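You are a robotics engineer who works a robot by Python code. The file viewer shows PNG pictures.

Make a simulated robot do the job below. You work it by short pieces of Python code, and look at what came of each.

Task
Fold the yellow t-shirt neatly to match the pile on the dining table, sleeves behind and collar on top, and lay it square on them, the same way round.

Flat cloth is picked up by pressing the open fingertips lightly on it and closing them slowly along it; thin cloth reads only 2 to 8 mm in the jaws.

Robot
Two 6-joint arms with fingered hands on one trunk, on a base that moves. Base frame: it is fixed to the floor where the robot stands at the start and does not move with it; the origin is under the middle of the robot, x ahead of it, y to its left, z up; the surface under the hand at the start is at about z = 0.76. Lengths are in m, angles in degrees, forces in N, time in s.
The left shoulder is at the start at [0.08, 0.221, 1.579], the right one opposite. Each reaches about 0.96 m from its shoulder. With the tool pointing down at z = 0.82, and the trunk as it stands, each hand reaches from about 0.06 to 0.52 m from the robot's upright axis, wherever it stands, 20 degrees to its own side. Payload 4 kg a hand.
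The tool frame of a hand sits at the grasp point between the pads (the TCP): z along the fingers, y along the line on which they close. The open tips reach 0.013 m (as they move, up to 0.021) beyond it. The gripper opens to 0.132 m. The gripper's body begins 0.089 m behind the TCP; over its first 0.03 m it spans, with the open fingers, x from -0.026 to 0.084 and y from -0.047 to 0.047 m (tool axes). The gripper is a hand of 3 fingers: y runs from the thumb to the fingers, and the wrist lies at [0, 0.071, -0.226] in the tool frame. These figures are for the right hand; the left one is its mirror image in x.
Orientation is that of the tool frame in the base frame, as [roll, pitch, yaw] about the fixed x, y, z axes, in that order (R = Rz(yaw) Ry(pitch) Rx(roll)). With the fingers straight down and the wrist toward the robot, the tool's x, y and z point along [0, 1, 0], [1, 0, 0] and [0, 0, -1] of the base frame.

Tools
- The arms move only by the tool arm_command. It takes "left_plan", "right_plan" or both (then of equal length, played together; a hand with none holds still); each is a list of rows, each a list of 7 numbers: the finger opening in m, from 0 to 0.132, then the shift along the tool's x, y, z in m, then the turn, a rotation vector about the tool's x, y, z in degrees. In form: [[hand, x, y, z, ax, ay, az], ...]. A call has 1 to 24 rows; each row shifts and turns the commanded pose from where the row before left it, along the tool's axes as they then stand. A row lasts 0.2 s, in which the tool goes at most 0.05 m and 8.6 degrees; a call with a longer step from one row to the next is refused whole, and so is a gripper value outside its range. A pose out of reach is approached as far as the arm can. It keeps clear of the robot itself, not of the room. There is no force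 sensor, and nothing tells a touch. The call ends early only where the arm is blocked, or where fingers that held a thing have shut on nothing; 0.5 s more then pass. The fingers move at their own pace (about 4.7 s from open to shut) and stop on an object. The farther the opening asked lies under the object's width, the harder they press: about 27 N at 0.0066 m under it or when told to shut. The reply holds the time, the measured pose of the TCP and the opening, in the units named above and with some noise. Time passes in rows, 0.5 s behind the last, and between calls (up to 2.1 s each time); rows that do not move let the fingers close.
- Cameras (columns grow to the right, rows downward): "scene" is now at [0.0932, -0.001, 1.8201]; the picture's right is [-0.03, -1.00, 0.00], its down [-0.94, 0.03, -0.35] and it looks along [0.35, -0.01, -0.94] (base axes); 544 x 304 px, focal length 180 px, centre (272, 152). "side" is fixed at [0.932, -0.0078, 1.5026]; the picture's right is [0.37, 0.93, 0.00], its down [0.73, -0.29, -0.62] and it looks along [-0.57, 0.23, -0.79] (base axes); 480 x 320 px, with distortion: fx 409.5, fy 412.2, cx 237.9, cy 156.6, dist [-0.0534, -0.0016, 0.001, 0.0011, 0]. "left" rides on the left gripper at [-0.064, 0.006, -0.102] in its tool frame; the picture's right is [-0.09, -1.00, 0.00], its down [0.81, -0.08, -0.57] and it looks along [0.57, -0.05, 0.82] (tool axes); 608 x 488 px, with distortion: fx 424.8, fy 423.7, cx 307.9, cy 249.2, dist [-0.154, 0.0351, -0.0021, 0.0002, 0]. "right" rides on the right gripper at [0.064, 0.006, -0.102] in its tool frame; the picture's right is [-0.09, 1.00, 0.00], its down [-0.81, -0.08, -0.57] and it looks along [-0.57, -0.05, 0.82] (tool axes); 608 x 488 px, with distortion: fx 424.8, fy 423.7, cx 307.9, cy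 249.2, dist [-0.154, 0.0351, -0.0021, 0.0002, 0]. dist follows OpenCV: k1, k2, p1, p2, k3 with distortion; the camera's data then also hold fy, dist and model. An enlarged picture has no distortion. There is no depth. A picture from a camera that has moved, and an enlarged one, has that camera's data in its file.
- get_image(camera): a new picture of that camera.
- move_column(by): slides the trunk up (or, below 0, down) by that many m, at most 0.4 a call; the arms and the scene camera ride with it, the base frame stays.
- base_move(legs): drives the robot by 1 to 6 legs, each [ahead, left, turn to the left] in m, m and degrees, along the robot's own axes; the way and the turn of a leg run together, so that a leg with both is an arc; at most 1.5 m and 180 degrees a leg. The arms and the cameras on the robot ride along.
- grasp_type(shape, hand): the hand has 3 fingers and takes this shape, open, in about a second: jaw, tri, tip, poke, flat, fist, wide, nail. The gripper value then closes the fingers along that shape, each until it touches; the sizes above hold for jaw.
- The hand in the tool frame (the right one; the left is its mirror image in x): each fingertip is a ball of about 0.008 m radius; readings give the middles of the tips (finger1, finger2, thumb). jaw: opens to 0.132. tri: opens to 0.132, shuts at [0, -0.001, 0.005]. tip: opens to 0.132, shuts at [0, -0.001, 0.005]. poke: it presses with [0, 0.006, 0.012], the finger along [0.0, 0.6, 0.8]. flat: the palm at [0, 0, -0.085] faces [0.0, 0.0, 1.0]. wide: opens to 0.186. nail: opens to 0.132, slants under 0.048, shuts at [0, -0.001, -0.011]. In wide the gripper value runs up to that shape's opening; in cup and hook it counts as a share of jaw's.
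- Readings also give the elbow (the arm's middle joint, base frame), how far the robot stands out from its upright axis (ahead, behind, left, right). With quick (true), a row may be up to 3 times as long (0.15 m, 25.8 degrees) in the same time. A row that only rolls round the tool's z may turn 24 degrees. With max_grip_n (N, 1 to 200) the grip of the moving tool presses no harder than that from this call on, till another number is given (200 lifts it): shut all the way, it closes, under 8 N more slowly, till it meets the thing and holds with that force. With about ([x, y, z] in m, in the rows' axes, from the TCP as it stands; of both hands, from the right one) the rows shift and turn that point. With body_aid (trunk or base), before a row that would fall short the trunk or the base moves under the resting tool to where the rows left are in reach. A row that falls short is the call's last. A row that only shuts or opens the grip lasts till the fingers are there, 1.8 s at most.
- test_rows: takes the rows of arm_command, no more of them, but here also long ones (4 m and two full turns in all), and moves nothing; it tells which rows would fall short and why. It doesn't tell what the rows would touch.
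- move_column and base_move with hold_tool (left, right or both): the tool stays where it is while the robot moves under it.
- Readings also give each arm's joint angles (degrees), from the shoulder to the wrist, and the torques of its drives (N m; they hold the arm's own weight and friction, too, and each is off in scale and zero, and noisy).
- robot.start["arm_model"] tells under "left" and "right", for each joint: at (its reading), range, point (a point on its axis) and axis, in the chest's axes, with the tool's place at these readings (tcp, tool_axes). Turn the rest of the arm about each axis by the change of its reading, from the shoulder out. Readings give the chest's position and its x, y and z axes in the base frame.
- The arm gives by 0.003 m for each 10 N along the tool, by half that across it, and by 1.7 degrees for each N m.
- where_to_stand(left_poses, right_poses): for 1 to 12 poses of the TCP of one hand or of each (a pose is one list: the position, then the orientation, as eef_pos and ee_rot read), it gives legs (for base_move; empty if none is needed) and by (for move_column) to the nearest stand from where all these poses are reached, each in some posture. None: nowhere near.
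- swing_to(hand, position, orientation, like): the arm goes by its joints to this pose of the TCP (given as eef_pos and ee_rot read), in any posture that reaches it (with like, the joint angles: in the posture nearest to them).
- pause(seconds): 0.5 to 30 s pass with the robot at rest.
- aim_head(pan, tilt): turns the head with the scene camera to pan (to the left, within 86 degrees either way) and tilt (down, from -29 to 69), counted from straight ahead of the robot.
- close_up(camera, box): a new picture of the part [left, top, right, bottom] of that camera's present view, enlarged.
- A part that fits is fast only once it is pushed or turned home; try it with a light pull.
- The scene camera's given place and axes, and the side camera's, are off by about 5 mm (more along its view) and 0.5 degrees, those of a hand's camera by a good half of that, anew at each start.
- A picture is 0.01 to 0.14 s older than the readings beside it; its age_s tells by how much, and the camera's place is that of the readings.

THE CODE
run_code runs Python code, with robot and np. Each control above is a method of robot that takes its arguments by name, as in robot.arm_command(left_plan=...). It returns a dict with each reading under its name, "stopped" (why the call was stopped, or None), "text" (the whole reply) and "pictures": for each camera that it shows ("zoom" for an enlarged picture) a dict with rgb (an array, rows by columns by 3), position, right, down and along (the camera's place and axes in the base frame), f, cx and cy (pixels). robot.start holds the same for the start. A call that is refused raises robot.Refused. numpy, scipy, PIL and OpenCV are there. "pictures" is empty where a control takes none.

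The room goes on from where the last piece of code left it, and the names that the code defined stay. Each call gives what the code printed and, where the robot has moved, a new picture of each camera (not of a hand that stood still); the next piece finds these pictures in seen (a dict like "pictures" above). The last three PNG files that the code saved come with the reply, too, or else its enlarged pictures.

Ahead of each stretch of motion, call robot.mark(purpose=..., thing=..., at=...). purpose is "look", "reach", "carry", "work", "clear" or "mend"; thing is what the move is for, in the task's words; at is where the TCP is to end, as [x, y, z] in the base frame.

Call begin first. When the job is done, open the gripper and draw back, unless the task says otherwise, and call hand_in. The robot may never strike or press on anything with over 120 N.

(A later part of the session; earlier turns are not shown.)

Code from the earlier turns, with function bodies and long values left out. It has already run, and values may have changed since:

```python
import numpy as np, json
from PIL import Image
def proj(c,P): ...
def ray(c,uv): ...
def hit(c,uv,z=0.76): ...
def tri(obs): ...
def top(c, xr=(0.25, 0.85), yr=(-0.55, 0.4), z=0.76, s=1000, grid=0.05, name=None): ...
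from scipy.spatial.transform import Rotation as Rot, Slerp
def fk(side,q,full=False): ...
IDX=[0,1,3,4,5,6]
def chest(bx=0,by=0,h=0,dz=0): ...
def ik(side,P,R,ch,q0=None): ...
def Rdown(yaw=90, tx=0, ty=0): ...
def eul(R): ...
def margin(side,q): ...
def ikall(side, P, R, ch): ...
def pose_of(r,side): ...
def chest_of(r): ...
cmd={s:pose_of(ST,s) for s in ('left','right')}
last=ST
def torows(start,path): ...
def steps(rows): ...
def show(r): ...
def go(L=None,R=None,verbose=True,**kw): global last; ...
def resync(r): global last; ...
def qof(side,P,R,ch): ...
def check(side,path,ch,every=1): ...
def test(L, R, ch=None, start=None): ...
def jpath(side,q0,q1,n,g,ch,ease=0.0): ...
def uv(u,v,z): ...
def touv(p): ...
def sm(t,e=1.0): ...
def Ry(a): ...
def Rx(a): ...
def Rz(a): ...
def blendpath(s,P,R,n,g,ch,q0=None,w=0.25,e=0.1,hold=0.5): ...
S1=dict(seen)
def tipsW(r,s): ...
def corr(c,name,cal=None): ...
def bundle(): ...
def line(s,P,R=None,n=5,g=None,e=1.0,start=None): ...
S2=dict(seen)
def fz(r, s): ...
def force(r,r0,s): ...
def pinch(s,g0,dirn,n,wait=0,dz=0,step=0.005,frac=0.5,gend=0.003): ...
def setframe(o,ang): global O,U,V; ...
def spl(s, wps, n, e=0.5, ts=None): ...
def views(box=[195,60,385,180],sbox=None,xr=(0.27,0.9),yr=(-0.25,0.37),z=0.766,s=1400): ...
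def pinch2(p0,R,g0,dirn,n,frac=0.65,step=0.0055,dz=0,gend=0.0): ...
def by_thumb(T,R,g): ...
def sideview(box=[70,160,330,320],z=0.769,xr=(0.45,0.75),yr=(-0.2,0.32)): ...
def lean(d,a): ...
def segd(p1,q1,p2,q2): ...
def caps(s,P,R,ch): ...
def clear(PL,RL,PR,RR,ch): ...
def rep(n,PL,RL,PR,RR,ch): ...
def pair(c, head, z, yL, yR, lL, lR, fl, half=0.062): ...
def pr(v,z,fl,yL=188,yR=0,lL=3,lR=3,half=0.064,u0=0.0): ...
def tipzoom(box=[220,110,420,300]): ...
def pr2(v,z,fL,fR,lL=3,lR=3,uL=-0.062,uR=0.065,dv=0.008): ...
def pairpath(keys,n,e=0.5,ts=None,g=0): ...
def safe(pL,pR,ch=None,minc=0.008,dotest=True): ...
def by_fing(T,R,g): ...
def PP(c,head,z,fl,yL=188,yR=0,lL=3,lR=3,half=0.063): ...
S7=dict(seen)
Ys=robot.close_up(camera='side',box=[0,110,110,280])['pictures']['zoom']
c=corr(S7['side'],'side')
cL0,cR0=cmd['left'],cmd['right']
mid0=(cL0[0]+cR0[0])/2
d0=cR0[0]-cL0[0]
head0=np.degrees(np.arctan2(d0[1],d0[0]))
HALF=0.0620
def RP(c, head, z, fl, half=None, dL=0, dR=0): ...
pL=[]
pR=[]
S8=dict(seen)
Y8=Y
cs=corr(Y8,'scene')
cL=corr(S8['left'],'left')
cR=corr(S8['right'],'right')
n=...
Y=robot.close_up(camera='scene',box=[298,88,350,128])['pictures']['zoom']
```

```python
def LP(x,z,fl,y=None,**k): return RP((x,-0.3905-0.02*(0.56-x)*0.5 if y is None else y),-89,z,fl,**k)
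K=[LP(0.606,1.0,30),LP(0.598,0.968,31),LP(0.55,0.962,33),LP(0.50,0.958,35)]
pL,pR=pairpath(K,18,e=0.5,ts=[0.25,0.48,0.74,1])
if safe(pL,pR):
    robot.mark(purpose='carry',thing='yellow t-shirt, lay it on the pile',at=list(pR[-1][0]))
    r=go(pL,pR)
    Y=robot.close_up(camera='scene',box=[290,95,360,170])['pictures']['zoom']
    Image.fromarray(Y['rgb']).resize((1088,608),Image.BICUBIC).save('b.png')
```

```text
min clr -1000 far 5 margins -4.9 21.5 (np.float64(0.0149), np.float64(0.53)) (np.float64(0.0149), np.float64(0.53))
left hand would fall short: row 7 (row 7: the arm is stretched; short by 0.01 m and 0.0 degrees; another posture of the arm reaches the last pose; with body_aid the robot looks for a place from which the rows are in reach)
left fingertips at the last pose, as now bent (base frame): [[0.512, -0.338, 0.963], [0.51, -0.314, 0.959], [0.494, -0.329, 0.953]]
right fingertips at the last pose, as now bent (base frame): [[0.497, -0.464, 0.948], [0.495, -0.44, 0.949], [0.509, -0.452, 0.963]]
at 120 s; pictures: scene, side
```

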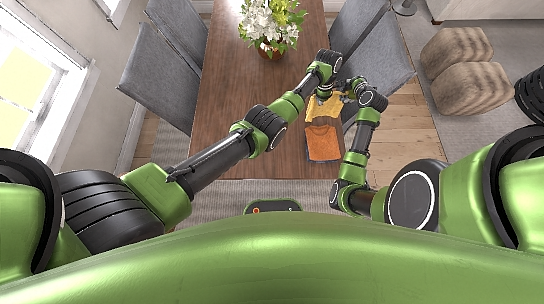

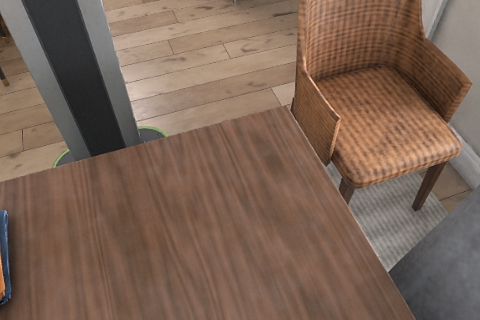

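```python
K=[LP(0.602,1.002,35),LP(0.594,0.968,39),LP(0.548,0.962,39),LP(0.50,0.958,39)]
pL,pR=pairpath(K,18,e=0.5,ts=[0.27,0.5,0.75,1])
check('left',pL,chest_of(last),2);check('right',pR,chest_of(last),2)
if safe(pL,pR):
    robot.mark(purpose='carry',thing='yellow t-shirt, lay it on the pile',at=list(pR[-1][0]))
    r=go(pL,pR)
    Y=robot.close_up(camera='scene',box=[290,95,360,170])['pictures']['zoom']
    Image.fromarray(Y['rgb']).resize((1088,608),Image.BICUBIC).save('b.png')
```

```text
l 0 [ 0.592 -0.328  1.031] [-40.  52.  38.  13. -94.  46.] 21.4
l 2 [ 0.597 -0.328  1.021] [-41.  52.  37.  12. -90.  46.] 24.8
l 4 [ 0.601 -0.328  1.007] [-41.  51.  36.  10. -86.  46.] 28.9
l 6 [ 0.599 -0.328  0.986] [-42.  49.  35.   8. -81.  46.] 32.8
l 8 [ 0.593 -0.328  0.968] [-43.  47.  36.   6. -78.  47.] 33.7
l 10 [ 0.571 -0.328  0.964] [-44.  42.  44.   6. -81.  48.] 33.7
l 12 [ 0.544 -0.329  0.962] [-46.  37.  52.   6. -85.  51.] 30.5
l 14 [ 0.522 -0.329  0.96 ] [-47.  34.  57.   6. -86.  52.] 28.6
l 16 [ 0.505 -0.329  0.958] [-49.  32.  61.   6. -88.  54.] 27.4
l 17 [ 0.499 -0.329  0.958] [-49.  31.  62.   6. -88.  54.] 27.0
r 0 [ 0.594 -0.452  1.031] [ 21.   5. 103.  32. -45. 150.] 22.0
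r 2 [ 0.599 -0.452  1.021] [ 21.   4. 100.  35. -41. 146.] 25.8
r 4 [ 0.603 -0.452  1.007] [ 21.   3.  98.  42. -36. 140.] 32.4
r 6 [ 0.602 -0.452  0.986] [ 22.   2.  94.  51. -31. 130.] 41.9
r 8 [ 0.595 -0.452  0.968] [ 22.   1.  92.  62. -28. 119.] 53.4
r 10 [ 0.573 -0.452  0.964] [ 24.  -2.  94.  63. -29. 117.] 52.8
r 12 [ 0.546 -0.453  0.962] [ 25.  -6.  98.  65. -30. 115.] 49.3
r 14 [ 0.524 -0.453  0.96 ] [ 27.  -9. 100.  67. -32. 112.] 46.8
r 16 [ 0.507 -0.453  0.958] [ 29. -11. 102.  69. -33. 111.] 45.0
r 17 [ 0.501 -0.453  0.958] [ 29. -12. 103.  69. -33. 110.] 44.3
min clr 17 cam-palm 1 margins 21.4 22.0 (np.float64(0.0149), np.float64(1.53)) (np.float64(0.0149), np.float64(1.53))
every row is in reach
t 123.8 stopped None base [-0.0384, -0.1014, 0.3] chest [-0.0364, -0.1009, 1.5054]
left [ 0.5002 -0.3278  0.9574] [141.6, 7.4, 95.5] open 0.0139 err mm [ 1.3  1.3 -0.6] deg [-0.1  0.1  0.1]
   q [-49.4, 30.7, 0.0, 61.6, 5.6, -87.0, 54.4] tq [0.76, 19.14, 0.32, 6.43, -0.06, -0.37, -0.17] tips [[-0.0123, 0.0108, 0.0041], [0.0117, 0.0112, 0.0042], [0.0, -0.0074, 0.0001]]
right [ 0.5024 -0.4522  0.9585] [-141.1, 2.2, -87.3] open 0.0118 err mm [1.3 0.9 0.5] deg [-0.1  0.3  0.2]
   q [29.4, -12.2, 0.0, 101.8, 70.7, -33.6, 108.2] tq [-2.23, 5.86, 0.13, 8.95, 0.45, 0.56, -0.09] tips [[0.0114, 0.0102, 0.0039], [-0.0117, 0.0095, 0.0046], [0.0007, -0.008, 0.0008]]
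at 124 s; pictures: scene, right, left, side, b.png
```

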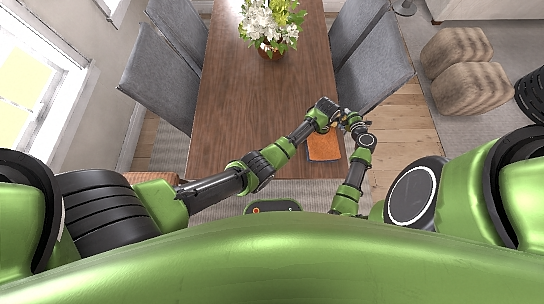

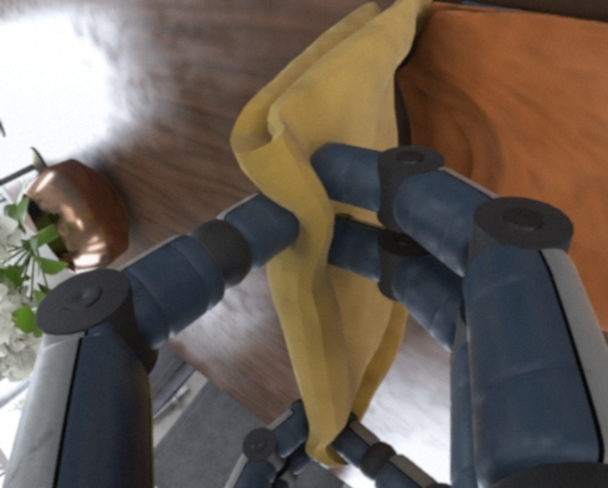

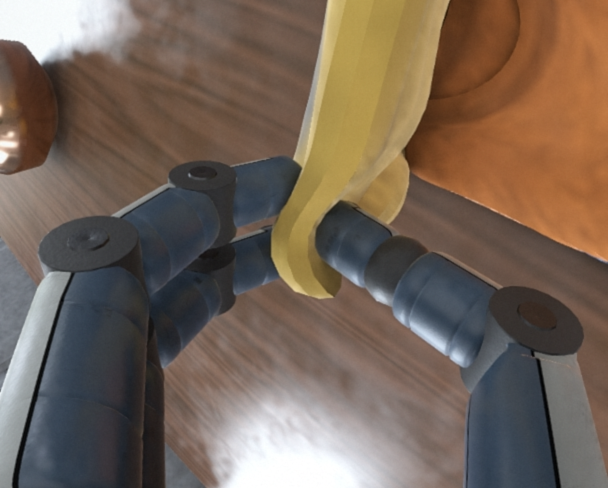

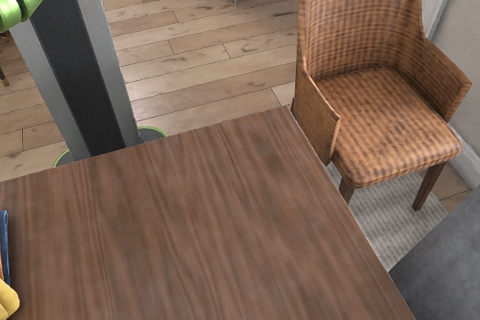

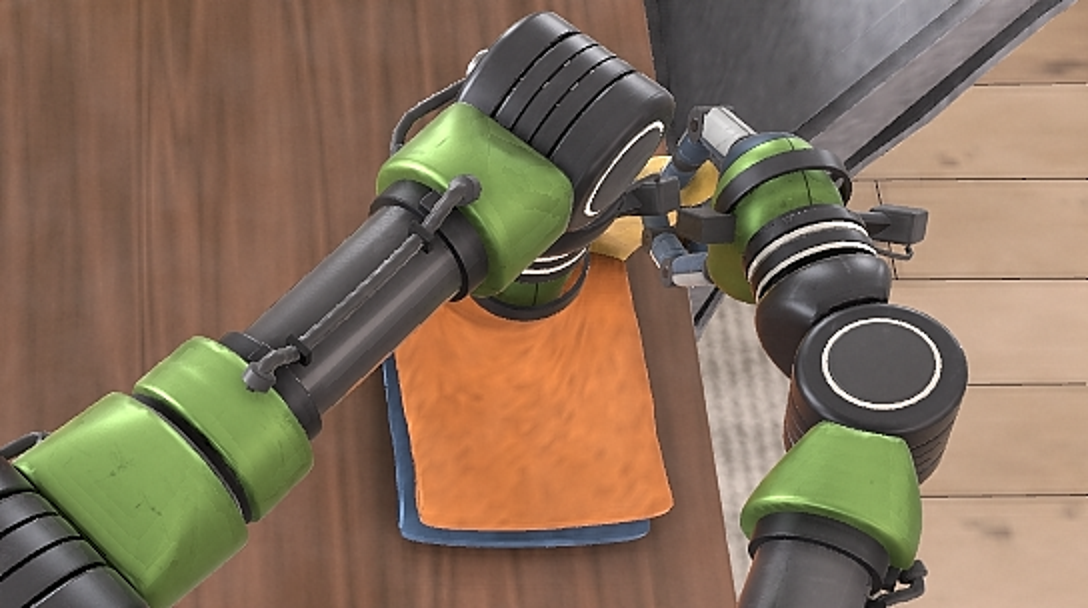

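```python
K=[LP(0.450,0.926,41),LP(0.406,0.880,43),LP(0.374,0.836,45)]
pL,pR=pairpath(K,16,e=0.6)
if safe(pL,pR):
    robot.mark(purpose='carry',thing='yellow t-shirt, lay it on the pile',at=list(pR[-1][0]))
    r=go(pL,pR)
    Y=robot.close_up(camera='scene',box=[290,105,360,175])['pictures']['zoom']
    Image.fromarray(Y['rgb']).resize((1088,608),Image.BICUBIC).save('b.png')
    top(corr(Y,'scene'),xr=(0.3,0.65),yr=(-0.55,-0.25),z=0.81,s=2500,grid=0.025,name='a.png');
```

```text
min clr 17 cam-palm 6 margins 27.3 44.5 (np.float64(0.016), np.float64(0.49)) (np.float64(0.016), np.float64(0.49))
every row is in reach
t 127.7 stopped None base [-0.0384, -0.1014, 0.3] chest [-0.0372, -0.1007, 1.5054]
left [ 0.3746 -0.3287  0.8362] [135.6, 7.7, 94.6] open 0.0139 err mm [1.7 1.7 0.2] deg [0.  0.2 0. ]
   q [-62.8, 19.8, 0.0, 56.1, -1.2, -67.1, 67.8] tq [-0.25, 15.89, -0.01, 5.23, -0.12, -0.27, -0.12] tips [[-0.0123, 0.0108, 0.0041], [0.0117, 0.0112, 0.0042], [-0.0001, -0.0068, -0.0006]]
right [ 0.3771 -0.4537  0.8366] [-135.0, 2.0, -87.2] open 0.0118 err mm [2.  0.7 0.6] deg [-0.1  0.2  0.1]
   q [50.1, -19.9, 0.0, 82.1, 104.6, -55.1, 61.1] tq [-1.44, 2.04, 0.13, 7.29, 0.87, -0.47, -0.18] tips [[0.0114, 0.0102, 0.0039], [-0.0117, 0.0095, 0.0046], [0.0007, -0.008, 0.0008]]
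at 128 s; pictures: scene, right, left, side, b.png, a.png
```

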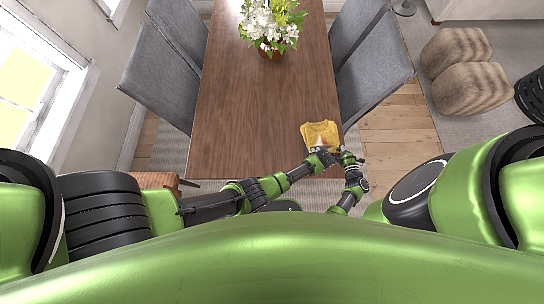

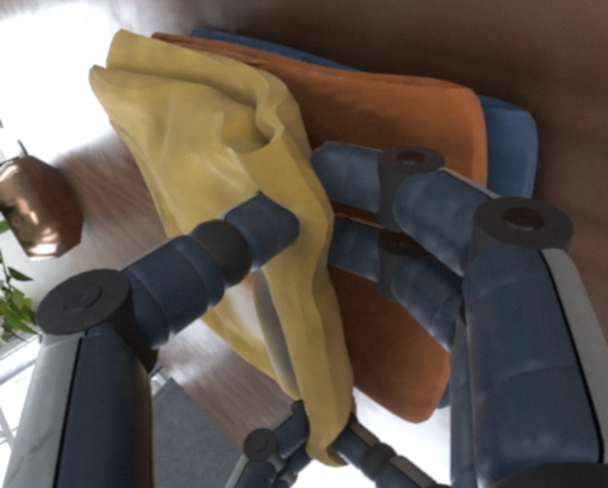

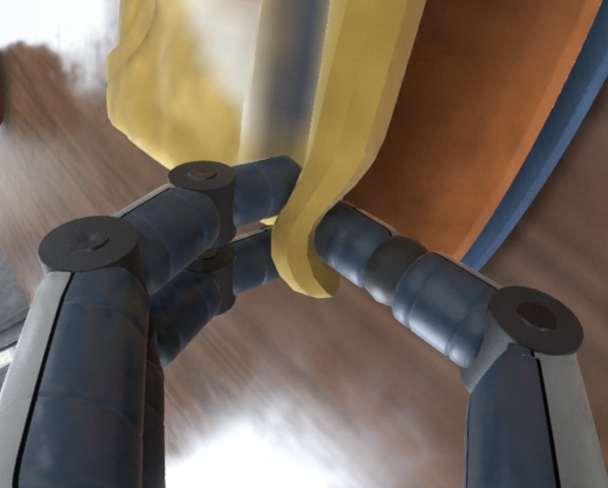

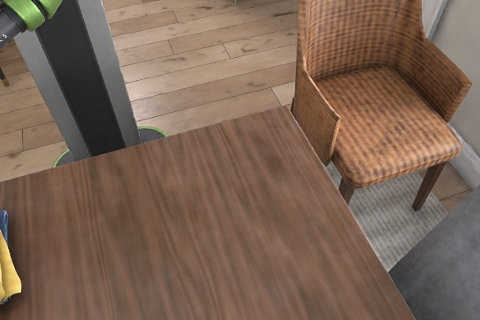

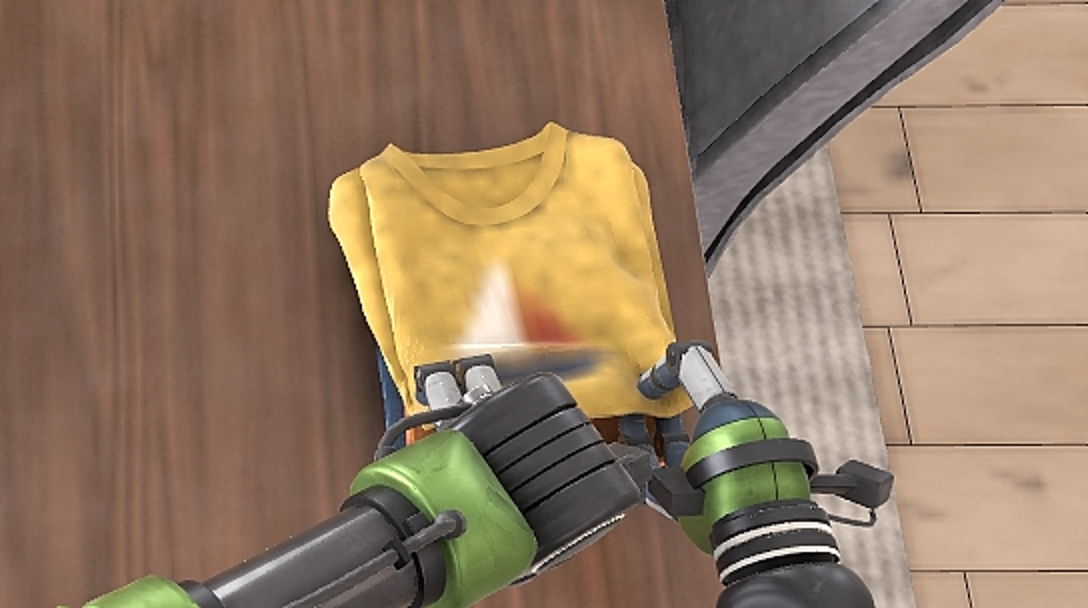

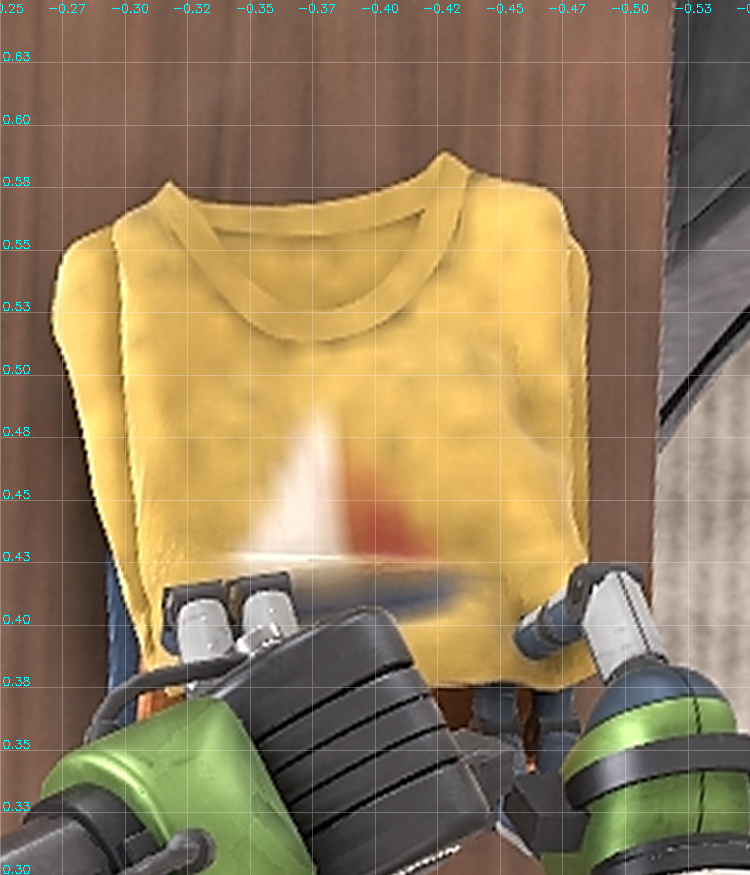

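```python
S9=dict(seen);Y9=Y
Ys=robot.close_up(camera='side',box=[0,205,70,320])['pictures']['zoom']
Image.fromarray(Ys['rgb']).resize((960,640),Image.BICUBIC).save('a.png')
Yz=robot.close_up(camera='scene',box=[296,114,346,150])['pictures']['zoom']
Image.fromarray(Yz['rgb']).resize((1088,608),Image.BICUBIC).save('b.png')
Yr=robot.close_up(camera='right',box=[70,10,330,220])['pictures']['zoom']
Image.fromarray(Yr['rgb']).save('c.png')
```

```text
at 133 s; pictures: a.png, b.png, c.png
```

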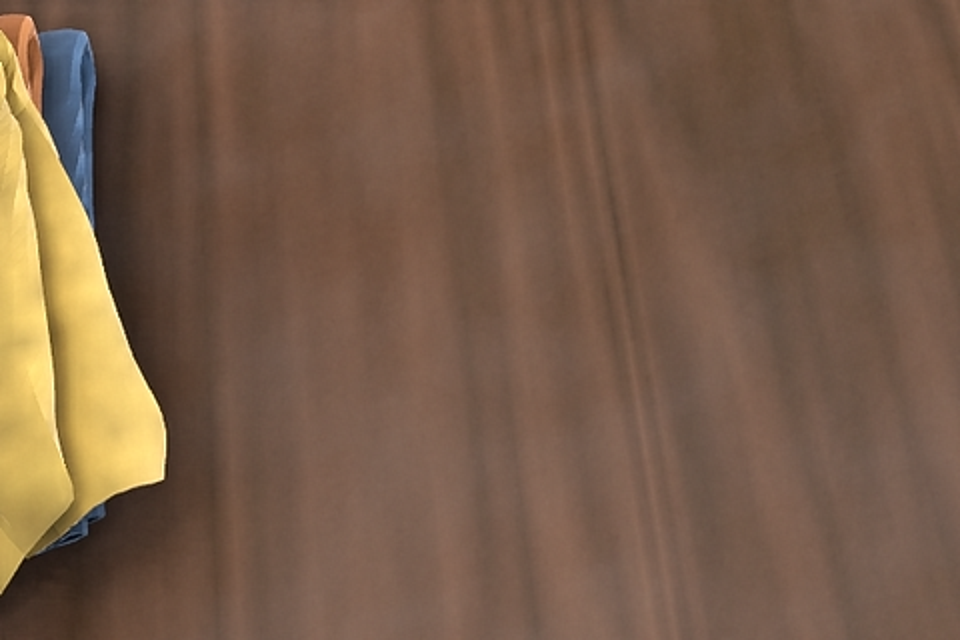

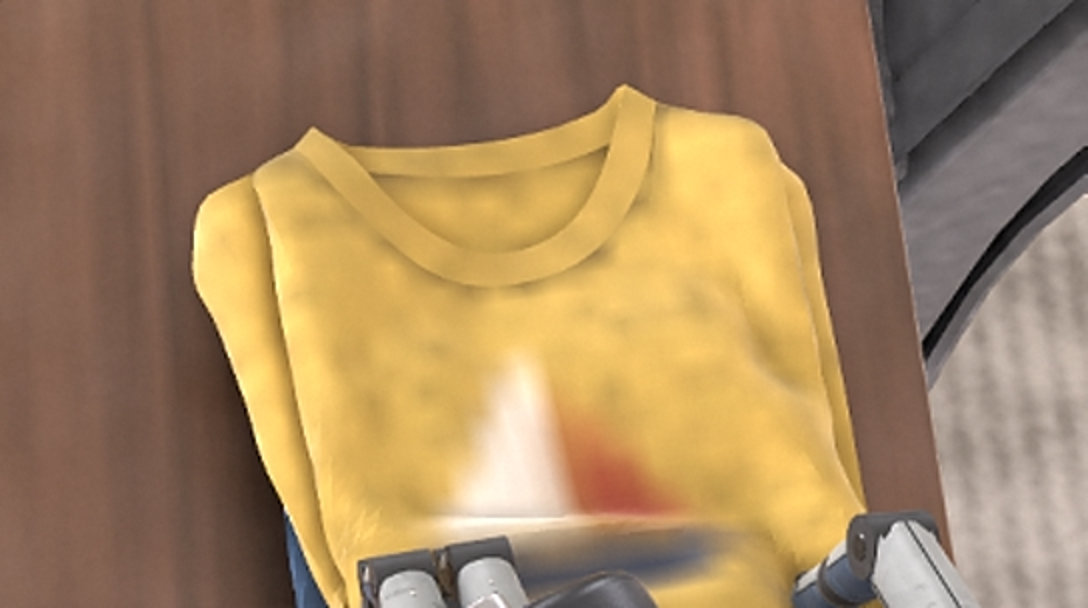

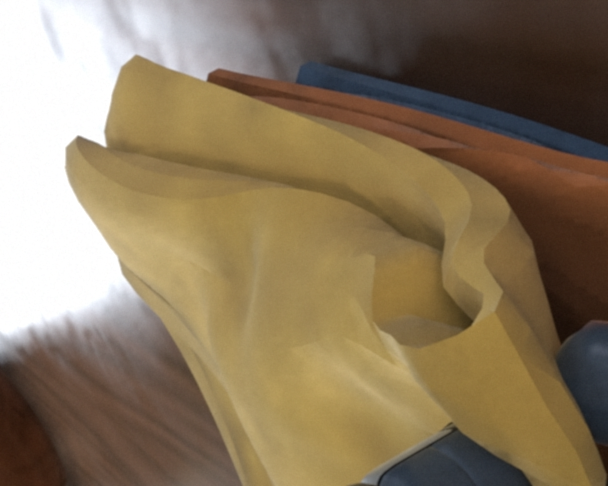

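```python
a=corr(Ys,'side');b=corr(Yz,'scene');c=corr(Yr,'right')
print('bulge corner',tri([(a,(82.5,239)),(b,(102,101))]))
print('bulge widest',tri([(a,(83,214)),(b,(96,132))]))
print('top sh L',tri([(a,(36.5,249)),(b,(127,88.5))]))
print('top sh R',tri([(c,(76,138)),(b,(381,63))]))
print('hem R',tri([(c,(135,55)),(b,(399,88))]))
print('collar R',tri([(c,(119,262)),(b,(313,42.5))]))
print('orange sh R',hit(c,(212,72),0.79),'blue',hit(c,(302,66),0.77))
for z in (0.81,0.82,0.83): print(z,hit(b,(157,64),z),hit(b,(313,42.5),z))
```

```text
bulge corner (array([ 0.5522, -0.2754,  0.8016]), [array([-6.8,  2.5]), array([-5.5,  1.8])])
bulge widest (array([ 0.532 , -0.273 ,  0.7962]), [array([-1.6,  0.6]), array([-1.4,  0.4])])
top sh L (array([ 0.555 , -0.2942,  0.8147]), [array([-1.2,  0.4]), array([-0.9,  0.3])])
top sh R (array([ 0.5652, -0.4703,  0.8194]), [array([2. , 1.6]), array([ 0.7, -0.5])])
hem R (array([ 0.5553, -0.4871,  0.8009]), [array([1.9, 1.7]), array([ 0.7, -0.4])])
collar R (array([ 0.5878, -0.4294,  0.813 ]), [array([5. , 3.6]), array([ 2. , -1.5])])
orange sh R [ 0.5388 -0.4827  0.79  ] blue [ 0.5287 -0.4811  0.77  ]
0.81 [ 0.5761 -0.3185  0.81  ] [ 0.5884 -0.4289  0.81  ]
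0.82 [ 0.5704 -0.3162  0.82  ] [ 0.5826 -0.4253  0.82  ]
0.83 [ 0.5647 -0.3138  0.83  ] [ 0.5768 -0.4218  0.83  ]
at 133 s; pictures: none, as the robot has not moved
```

```python
K=[RP((0.3585,-0.3945),-91.5,0.828,45)]
pL,pR=pairpath(K,8,e=1)
if safe(pL,pR):
    robot.mark(purpose='carry',thing='yellow t-shirt, set it square on the pile',at=list(pR[-1][0]))
    r=go(pL,pR)
    Y=robot.close_up(camera='scene',box=[290,105,360,175])['pictures']['zoom']
    top(corr(Y,'scene'),xr=(0.3,0.65),yr=(-0.55,-0.25),z=0.815,s=2500,grid=0.025,name='a.png');
```

```text
min clr 17 cam-palm 3 margins 43.4 44.1 (np.float64(0.0028), np.float64(0.46)) (np.float64(0.0037), np.float64(0.46))
every row is in reach
t 137.7 stopped None base [-0.0384, -0.1014, 0.3] chest [-0.0373, -0.1005, 1.5054]
left [ 0.3612 -0.3307  0.8283] [135.4, 7.7, 92.1] open 0.0139 err mm [1.1 1.8 0.3] deg [ 0.1 -0.   0. ]
   q [-64.1, 18.8, 0.0, 56.2, -1.2, -66.0, 66.5] tq [-0.63, 15.23, -0.19, 5.82, -0.09, -0.45, -0.28] tips [[-0.0123, 0.0108, 0.0041], [0.0117, 0.0112, 0.0042], [-0.0001, -0.0068, -0.0006]]
right [ 0.3581 -0.4558  0.8286] [-134.9, 2.1, -89.6] open 0.0118 err mm [1.2 0.7 0.6] deg [-0.   0.1  0.1]
   q [53.7, -21.3, 0.0, 81.3, 105.4, -56.7, 58.9] tq [-1.6, 0.4, 0.05, 7.6, 0.74, -0.39, -0.14] tips [[0.0114, 0.0102, 0.0039], [-0.0117, 0.0095, 0.0046], [0.0007, -0.008, 0.0008]]
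at 138 s; pictures: scene, right, left, side, a.png
```

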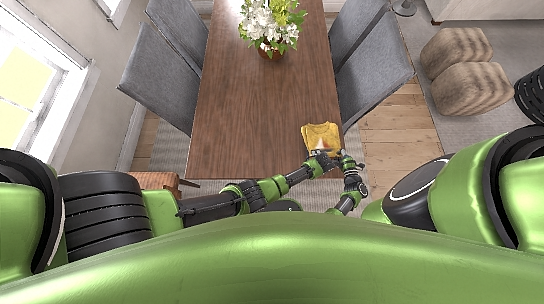

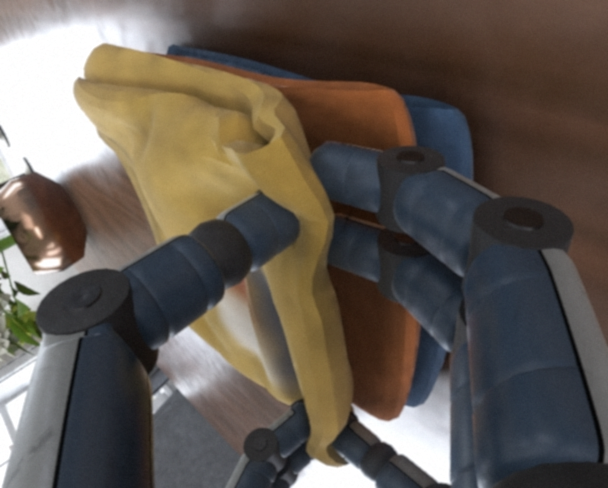

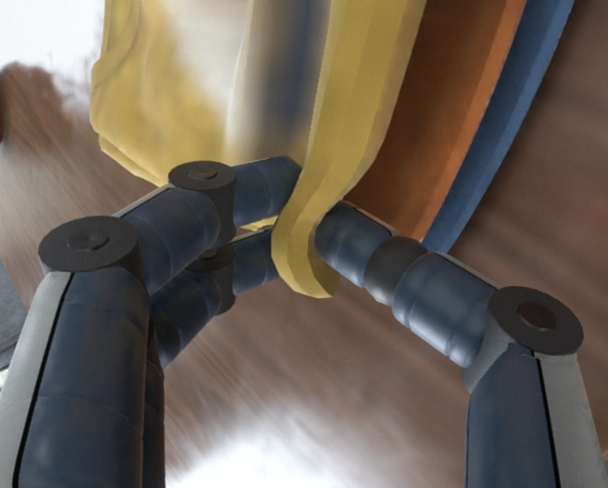

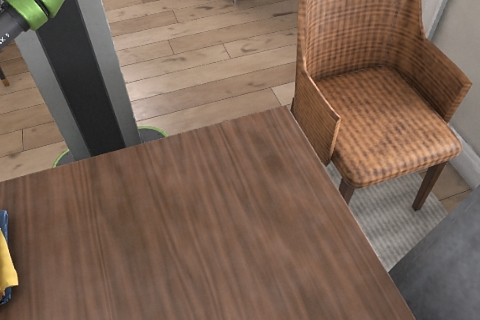

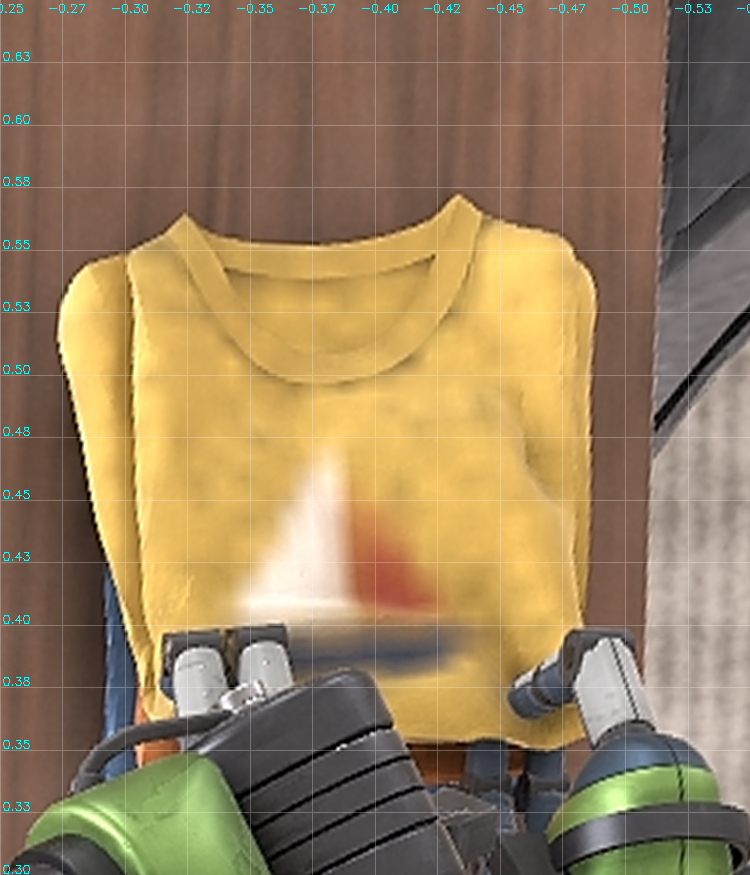

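```python
RL,RR=cmd['left'][1],cmd['right'][1]
TL0=cmd['left'][0]+RL@np.array([0,-0.0075,0.001]);TR0=cmd['right'][0]+RR@np.array([0,0.010,0.004]);print(TL0,TR0)
pL=[];pR=[];n=18
for i in range(1,n+1):
    g=min(0.040,0.016+0.005*(i-1));m=sm(np.clip((i-2)/9,0,1),0.7);u_=sm(np.clip((i-9)/9,0,1),1.0)
    d=np.array([-0.036*m+0.004*u_,0,0.002*m+0.05*u_])
    Rl=Ry(12*u_)@RL;Rr=Ry(12*u_)@RR
    pL.append(by_thumb(TL0+d+[0,0.02*u_**2,0],Rl,g));pR.append(by_fing(TR0+d+[0,-0.02*u_**2,0],Rr,g))
print(np.array([p[0] for p in pL])[::3]);
if safe(pL,pR):
    robot.mark(purpose='clear',thing='yellow t-shirt, let go of the fold',at=list(pR[-1][0]))
    r=go(pL,pR)
    Y=robot.close_up(camera='scene',box=[290,105,360,175])['pictures']['zoom']
    top(corr(Y,'scene'),xr=(0.3,0.65),yr=(-0.55,-0.25),z=0.815,s=2500,grid=0.025,name='a.png');
```

```text
[ 0.3555 -0.3335  0.8221] [ 0.3527 -0.4561  0.8181]
[[ 0.364  -0.3313  0.836 ]
 [ 0.3638 -0.3304  0.8416]
 [ 0.3518 -0.3298  0.8455]
 [ 0.3389 -0.3298  0.8478]
 [ 0.3401 -0.3264  0.8657]
 [ 0.3438 -0.3146  0.8866]]
min clr 18 cam-palm 0 margins 25.9 39.4 (np.float64(0.009), np.float64(1.99)) (np.float64(0.0085), np.float64(1.99))
right hand would fall short: row 14, 15, 16, 17 (row 14: the arm would meet the robot's body; short by 0.008 m and 2.0 degrees; the last pose is in reach with the trunk moved by 0.05 m; with body_aid the robot looks for a place from which the rows are in reach)
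left fingertips at the last pose, as now bent (base frame): [[0.358, -0.32, 0.896], [0.356, -0.296, 0.893], [0.34, -0.31, 0.888]]
right fingertips at the last pose, as now bent (base frame): [[0.336, -0.488, 0.88], [0.336, -0.464, 0.881], [0.35, -0.477, 0.893]]
at 138 s; pictures: scene, side
```

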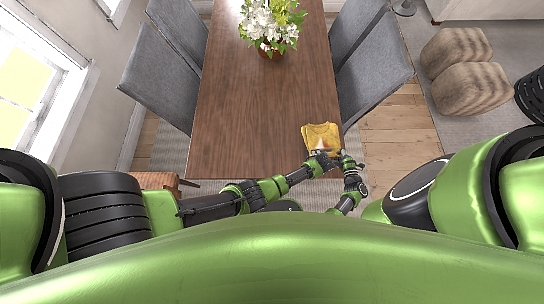

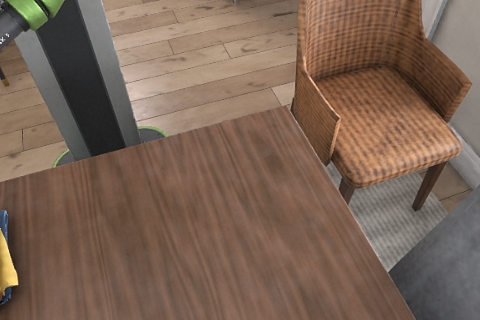

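```python
pL=[];pR=[];n=22
for i in range(1,n+1):
    g=min(0.040,0.016+0.005*(i-1));m=sm(np.clip((i-2)/9,0,1),0.7);u_=sm(np.clip((i-9)/13,0,1),1.0);uz=sm(np.clip((i-9)/10,0,1),1.0);ux=sm(np.clip((i-14)/8,0,1),1.0)
    d=np.array([-0.036*m+0.05*ux,0,0.002*m+0.045*uz])
    Rl=Ry(10*u_)@RL;Rr=Ry(10*u_)@RR
    pL.append(by_thumb(TL0+d+[0,0.075*u_,0],Rl,g));pR.append(by_fing(TR0+d+[0,-0.075*u_,0],Rr,g))
if safe(pL,pR):
    robot.mark(purpose='clear',thing='yellow t-shirt, let go of the fold',at=list(pR[-1][0]))
    r=go(pL,pR)
    Y=robot.close_up(camera='scene',box=[290,105,360,175])['pictures']['zoom']
    top(corr(Y,'scene'),xr=(0.3,0.65),yr=(-0.55,-0.25),z=0.815,s=2500,grid=0.025,name='a.png');
```

```text
min clr 18 cam-palm 0 margins 25.6 41.0 (np.float64(0.0128), np.float64(1.15)) (np.float64(0.0128), np.float64(1.15))
every row is in reach
t 142.9 stopped None base [-0.0384, -0.1014, 0.3] chest [-0.037, -0.1005, 1.5054]
left [ 0.3911 -0.2533  0.8878] [145.5, 7.2, 93.5] open 0.0389 err mm [ 1.   1.5 -0.3] deg [ 0.1 -0.   0.1]
   q [-51.8, 10.4, 0.0, 80.8, 8.6, -88.4, 54.6] tq [0.23, 14.4, 0.76, 6.79, -0.05, -0.24, -0.22] tips [[-0.0119, 0.0282, 0.0055], [0.0122, 0.0275, 0.0043], [-0.0009, -0.0288, 0.0038]]
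right [ 0.3879 -0.5311  0.8855] [-144.6, 2.2, -89.9] open 0.0398 err mm [1.2 0.8 0.2] deg [ 0.1 -0.2  0.2]
   q [54.6, -15.1, 0.0, 93.8, 80.2, -53.5, 88.8] tq [-2.55, 4.03, 0.01, 8.04, 0.74, 0.01, -0.12] tips [[0.0113, 0.0273, 0.0048], [-0.0123, 0.0275, 0.0055], [-0.0001, -0.0301, 0.0033]]
at 143 s; pictures: scene, right, left, side, a.png
```

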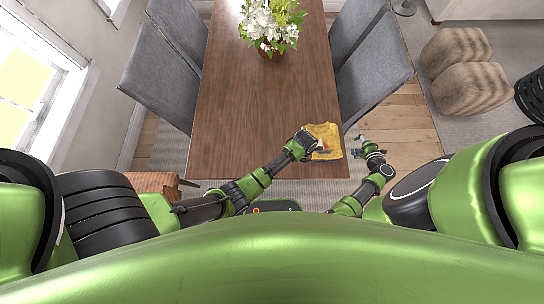

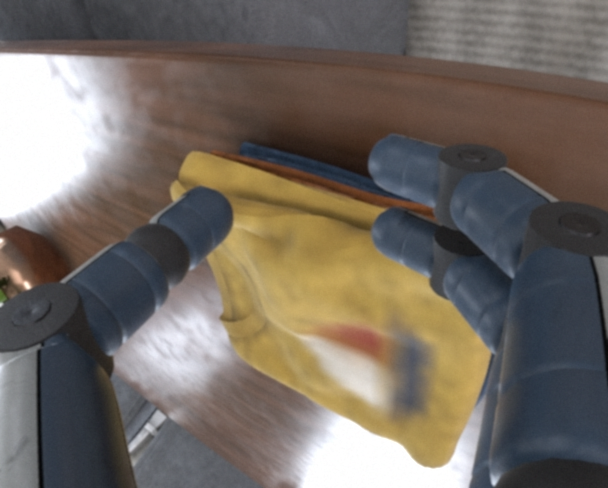

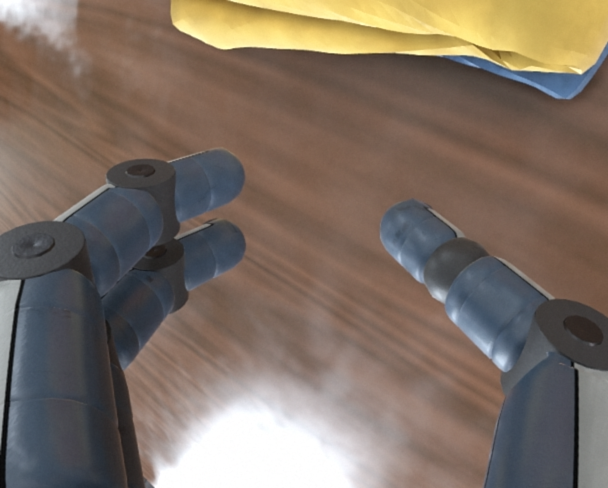

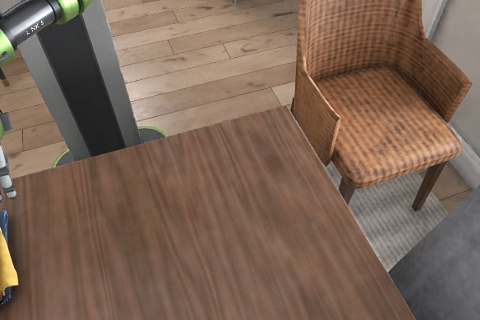

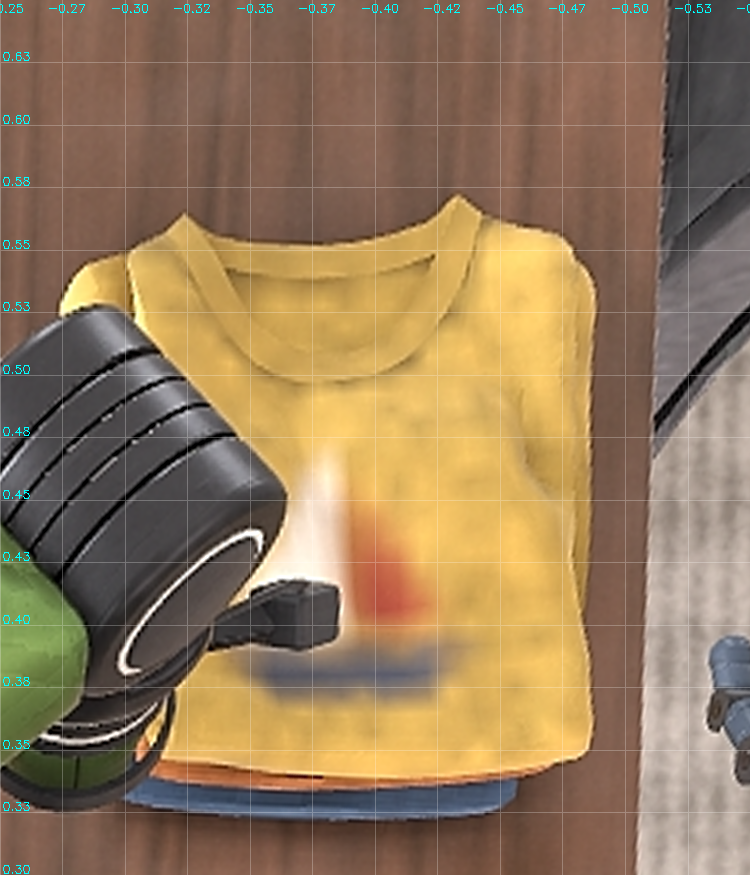

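```python
S10=dict(seen)
print('chair back corner',tri([(corr(S1['scene'],'scene'),(422,88)),(corr(S10['scene'],'scene'),(415,72)),(corr(S2['scene'],'scene'),(477,48))]))
cL=corr(S10['left'],'left')
for p in [(172,22),(220,49),(330,50),(440,56)]: print(p,hit(cL,p,0.797))
def tuck(x,y,z,a=35,g=0.036,yaw=180): return by_fing([x,y,z],lean([0,1],a)@Rdown(yaw),g)
for st in [(-0.038,-0.101,0.3,-0.08),(0.07,-0.101,0.3,-0.08),(0.10,-0.101,0.3,-0.08),(0.12,-0.101,0.3,-0.08)]:
    c_=chest(*st)
    for a in (25,35):
        out=[]
        for p in [(0.52,-0.25,0.84),(0.52,-0.255,0.787),(0.52,-0.305,0.80)]:
            P,R,g=tuck(*p,a=a);q,m=qof('left',P,R,c_);out.append((None if q is None else np.round(q[IDX]).astype(int).tolist(),round(m)))
        print(st[0],a,out)
```

```text
chair back corner (array([ 0.6939, -0.8202,  1.039 ]), [array([1.6, 1.3]), array([0., 1.]), array([-2.3, -2.9])])
(172, 22) [ 0.5637 -0.2842  0.797 ]
(220, 49) [ 0.5209 -0.2767  0.797 ]
(330, 50) [ 0.4506 -0.2917  0.797 ]
(440, 56) [ 0.3985 -0.3025  0.797 ]
-0.038 25 [([-26, 33, 33, 75, -58, 76], 31), (None, -26), (None, -34)]
-0.038 35 [([-23, 36, 22, 89, -63, 61], 20), (None, -36), (None, -42)]
0.07 25 [([-32, 11, 67, 68, -56, 92], 59), ([-33, 16, 50, 76, -52, 78], 48), ([-38, 21, 45, 77, -47, 80], 43)]
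0.07 35 [([-29, 10, 63, 82, -59, 79], 56), ([-29, 17, 44, 90, -58, 64], 42), ([-35, 21, 40, 93, -53, 64], 38)]
0.1 25 [([-34, 7, 72, 67, -55, 94], 60), ([-35, 11, 57, 75, -51, 81], 55), ([-40, 16, 53, 75, -46, 84], 51)]
0.1 35 [([-31, 6, 69, 82, -57, 81], 58), ([-31, 11, 52, 90, -56, 67], 50), ([-37, 15, 49, 92, -51, 68], 47)]
0.12 25 [([-36, 4, 75, 66, -54, 96], 61), ([-36, 8, 61, 74, -49, 83], 59), ([-42, 13, 57, 74, -45, 86], 55)]
0.12 35 [([-32, 3, 72, 82, -56, 82], 59), ([-33, 8, 56, 90, -55, 69], 54), ([-39, 12, 53, 91, -49, 70], 51)]
at 143 s; pictures: none, as the robot has not moved
```

```python
robot.mark(purpose='reach',thing='yellow t-shirt, the crease that juts out on the left',at=list(tuck(0.52,-0.25,0.795,g=0.046)[0]))
r=robot.base_move(legs=[[0.115,0,0]]);resync(r)
ch=chest_of(last)
P,R,g=tuck(0.522,-0.248,0.795,g=0.046)
p0,R0=cmd['left'];w=Rot.from_matrix(R0.T@R).as_rotvec();pL=[];n=16
for i in range(1,n+1):
    t=i/n;p=p0+(P-p0)*sm(t,1.0);p[2]=p0[2]+(P[2]-p0[2])*sm(t**1.8,1.0);p[1]+=0.012*np.sin(np.pi*t)
    pL.append((p,R0@Rot.from_rotvec(w*sm(min(1,t*1.05),0.35)).as_matrix(),0.046))
print(steps(torows(cmd['left'],pL)));check('left',pL,ch,3)
for p,R_,g_ in pL[::3]: print(np.round([p+R_@np.array(t) for t in ([.012,.031,.005],[-.012,.031,.005],[0,-.031,.004],[-.075,0.006,-.1])],3).tolist())
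t=robot.test_rows(left_plan=torows(cmd['left'],pL))['text'];print(t)
if t.startswith('every') and steps(torows(cmd['left'],pL))[1]<8.6:
    r=go(pL,None)
```

```text
(np.float64(0.0097), np.float64(7.94))
l 0 [ 0.504 -0.249  0.888] [-50.  11.  82.  12. -89.  56.] 25.6
l 3 [ 0.507 -0.246  0.887] [-44.  11.  81.  25. -87.  64.] 27.7
l 6 [ 0.511 -0.247  0.879] [-38.  11.  78.  41. -81.  71.] 33.7
l 9 [ 0.516 -0.253  0.86 ] [-33.  12.  70.  58. -72.  75.] 43.1
l 12 [ 0.52  -0.262  0.833] [-30.  13.  58.  76. -63.  73.] 52.4
l 15 [ 0.522 -0.271  0.817] [-29.  15.  48.  88. -58.  68.] 46.1
[[0.531, -0.232, 0.898], [0.534, -0.255, 0.902], [0.48, -0.255, 0.869], [0.465, -0.315, 0.987]]
[[0.53, -0.222, 0.889], [0.539, -0.243, 0.895], [0.482, -0.26, 0.874], [0.5, -0.299, 1.0]]
[[0.527, -0.218, 0.872], [0.543, -0.235, 0.879], [0.49, -0.27, 0.874], [0.541, -0.275, 0.997]]
[[0.521, -0.224, 0.844], [0.542, -0.234, 0.85], [0.502, -0.281, 0.864], [0.575, -0.245, 0.97]]
[[0.514, -0.236, 0.813], [0.538, -0.24, 0.815], [0.515, -0.291, 0.845], [0.593, -0.219, 0.926]]
[[0.51, -0.248, 0.795], [0.534, -0.248, 0.795], [0.522, -0.298, 0.831], [0.597, -0.208, 0.895]]
every row is in reach
left fingertips at the last pose, as now bent (base frame): [[0.535, -0.251, 0.796], [0.511, -0.251, 0.797], [0.523, -0.297, 0.83]]
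t 149.5 stopped None base [0.0701, -0.0963, 0.3] chest [0.0768, -0.0993, 1.5054]
left [ 0.5225 -0.2703  0.8164] [-145.0, 0.0, 179.9] open 0.0451 err mm [ 0.5  0.2 -0.5] deg [-0.   0.  -0.1]
   q [-29.6, 15.6, 0.0, 46.6, 89.4, -57.7, 66.2] tq [-0.19, 14.77, 0.48, 5.11, 0.83, -0.62, -0.26] tips [[-0.011, 0.0308, 0.0051], [0.011, 0.0311, 0.0045], [-0.0006, -0.0318, 0.0041]]
right [ 0.503  -0.5295  0.8854] [-144.6, 2.2, -89.7] open 0.0398 err mm [ 1.   0.  -0.4] deg [-0.   0.1  0. ]
   q [54.6, -15.0, 0.0, 93.7, 80.3, -53.6, 88.7] tq [-1.95, 3.66, -0.03, 8.35, 0.77, -0.08, -0.09] tips [[0.0113, 0.0273, 0.0048], [-0.0123, 0.0275, 0.0055], [-0.0001, -0.0301, 0.0033]]
at 150 s; pictures: scene, right, left, side
```

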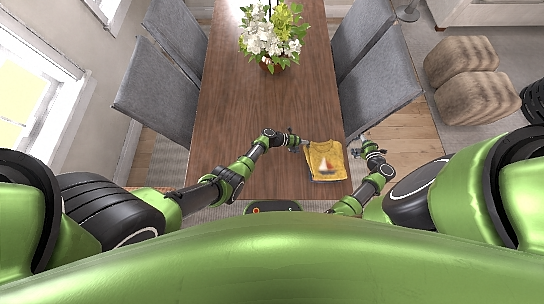

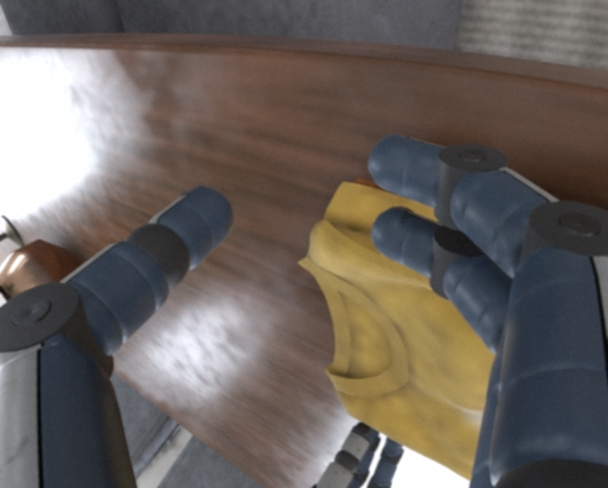

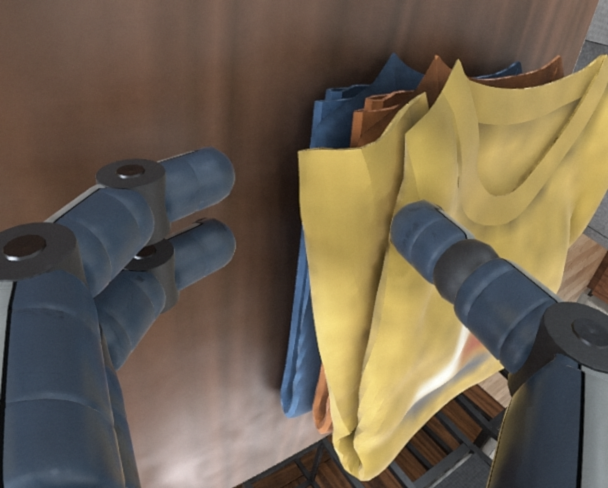

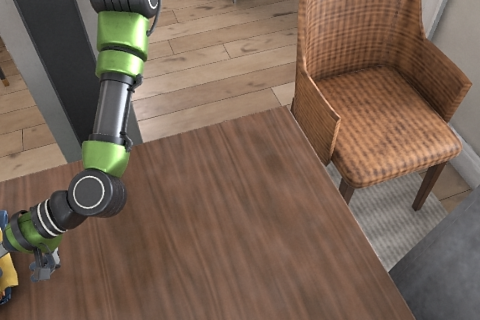

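```python
S11=dict(seen)
Ya=robot.close_up(camera='left',box=[260,40,520,250])['pictures']['zoom']
Y=robot.close_up(camera='scene',box=[292,130,358,188])['pictures']['zoom']
top(corr(Y,'scene'),xr=(0.3,0.65),yr=(-0.55,-0.25),z=0.812,s=2500,grid=0.025,name='a.png');
Image.fromarray(Ya['rgb']).resize((1064,854),Image.BICUBIC).save('b.png')
c=corr(S11['left'],'left');c10=corr(S10['left'],'left')
print('corner',tri([(c,(299,151)),(c10,(220,49))]),tri([(c,(299,151)),(c10,(172,22))]))
for z in (0.79,0.795,0.80): print(z,hit(c,(299,151),z),hit(c,(301,200),z),hit(c,(310,300),z),hit(c,(323,380),z))
```

```text
corner (array([ 0.5317, -0.279 ,  0.7898]), [array([-13.3,   6.9]), array([-3.9, -7.7])]) (array([ 0.544 , -0.2797,  0.8078]), [array([ 25.5, -10.2]), array([ 6.6, 12.8])])
0.79 [ 0.5334 -0.284   0.79  ] [ 0.5144 -0.2866  0.79  ] [ 0.4624 -0.2962  0.79  ] [ 0.3945 -0.3126  0.79  ]
0.795 [ 0.5359 -0.2804  0.795 ] [ 0.5178 -0.2829  0.795 ] [ 0.4683 -0.2921  0.795 ] [ 0.4036 -0.3077  0.795 ]
0.8 [ 0.5384 -0.2768  0.8   ] [ 0.5212 -0.2792  0.8   ] [ 0.4741 -0.2879  0.8   ] [ 0.4126 -0.3028  0.8   ]
at 153 s; pictures: a.png, b.png
```

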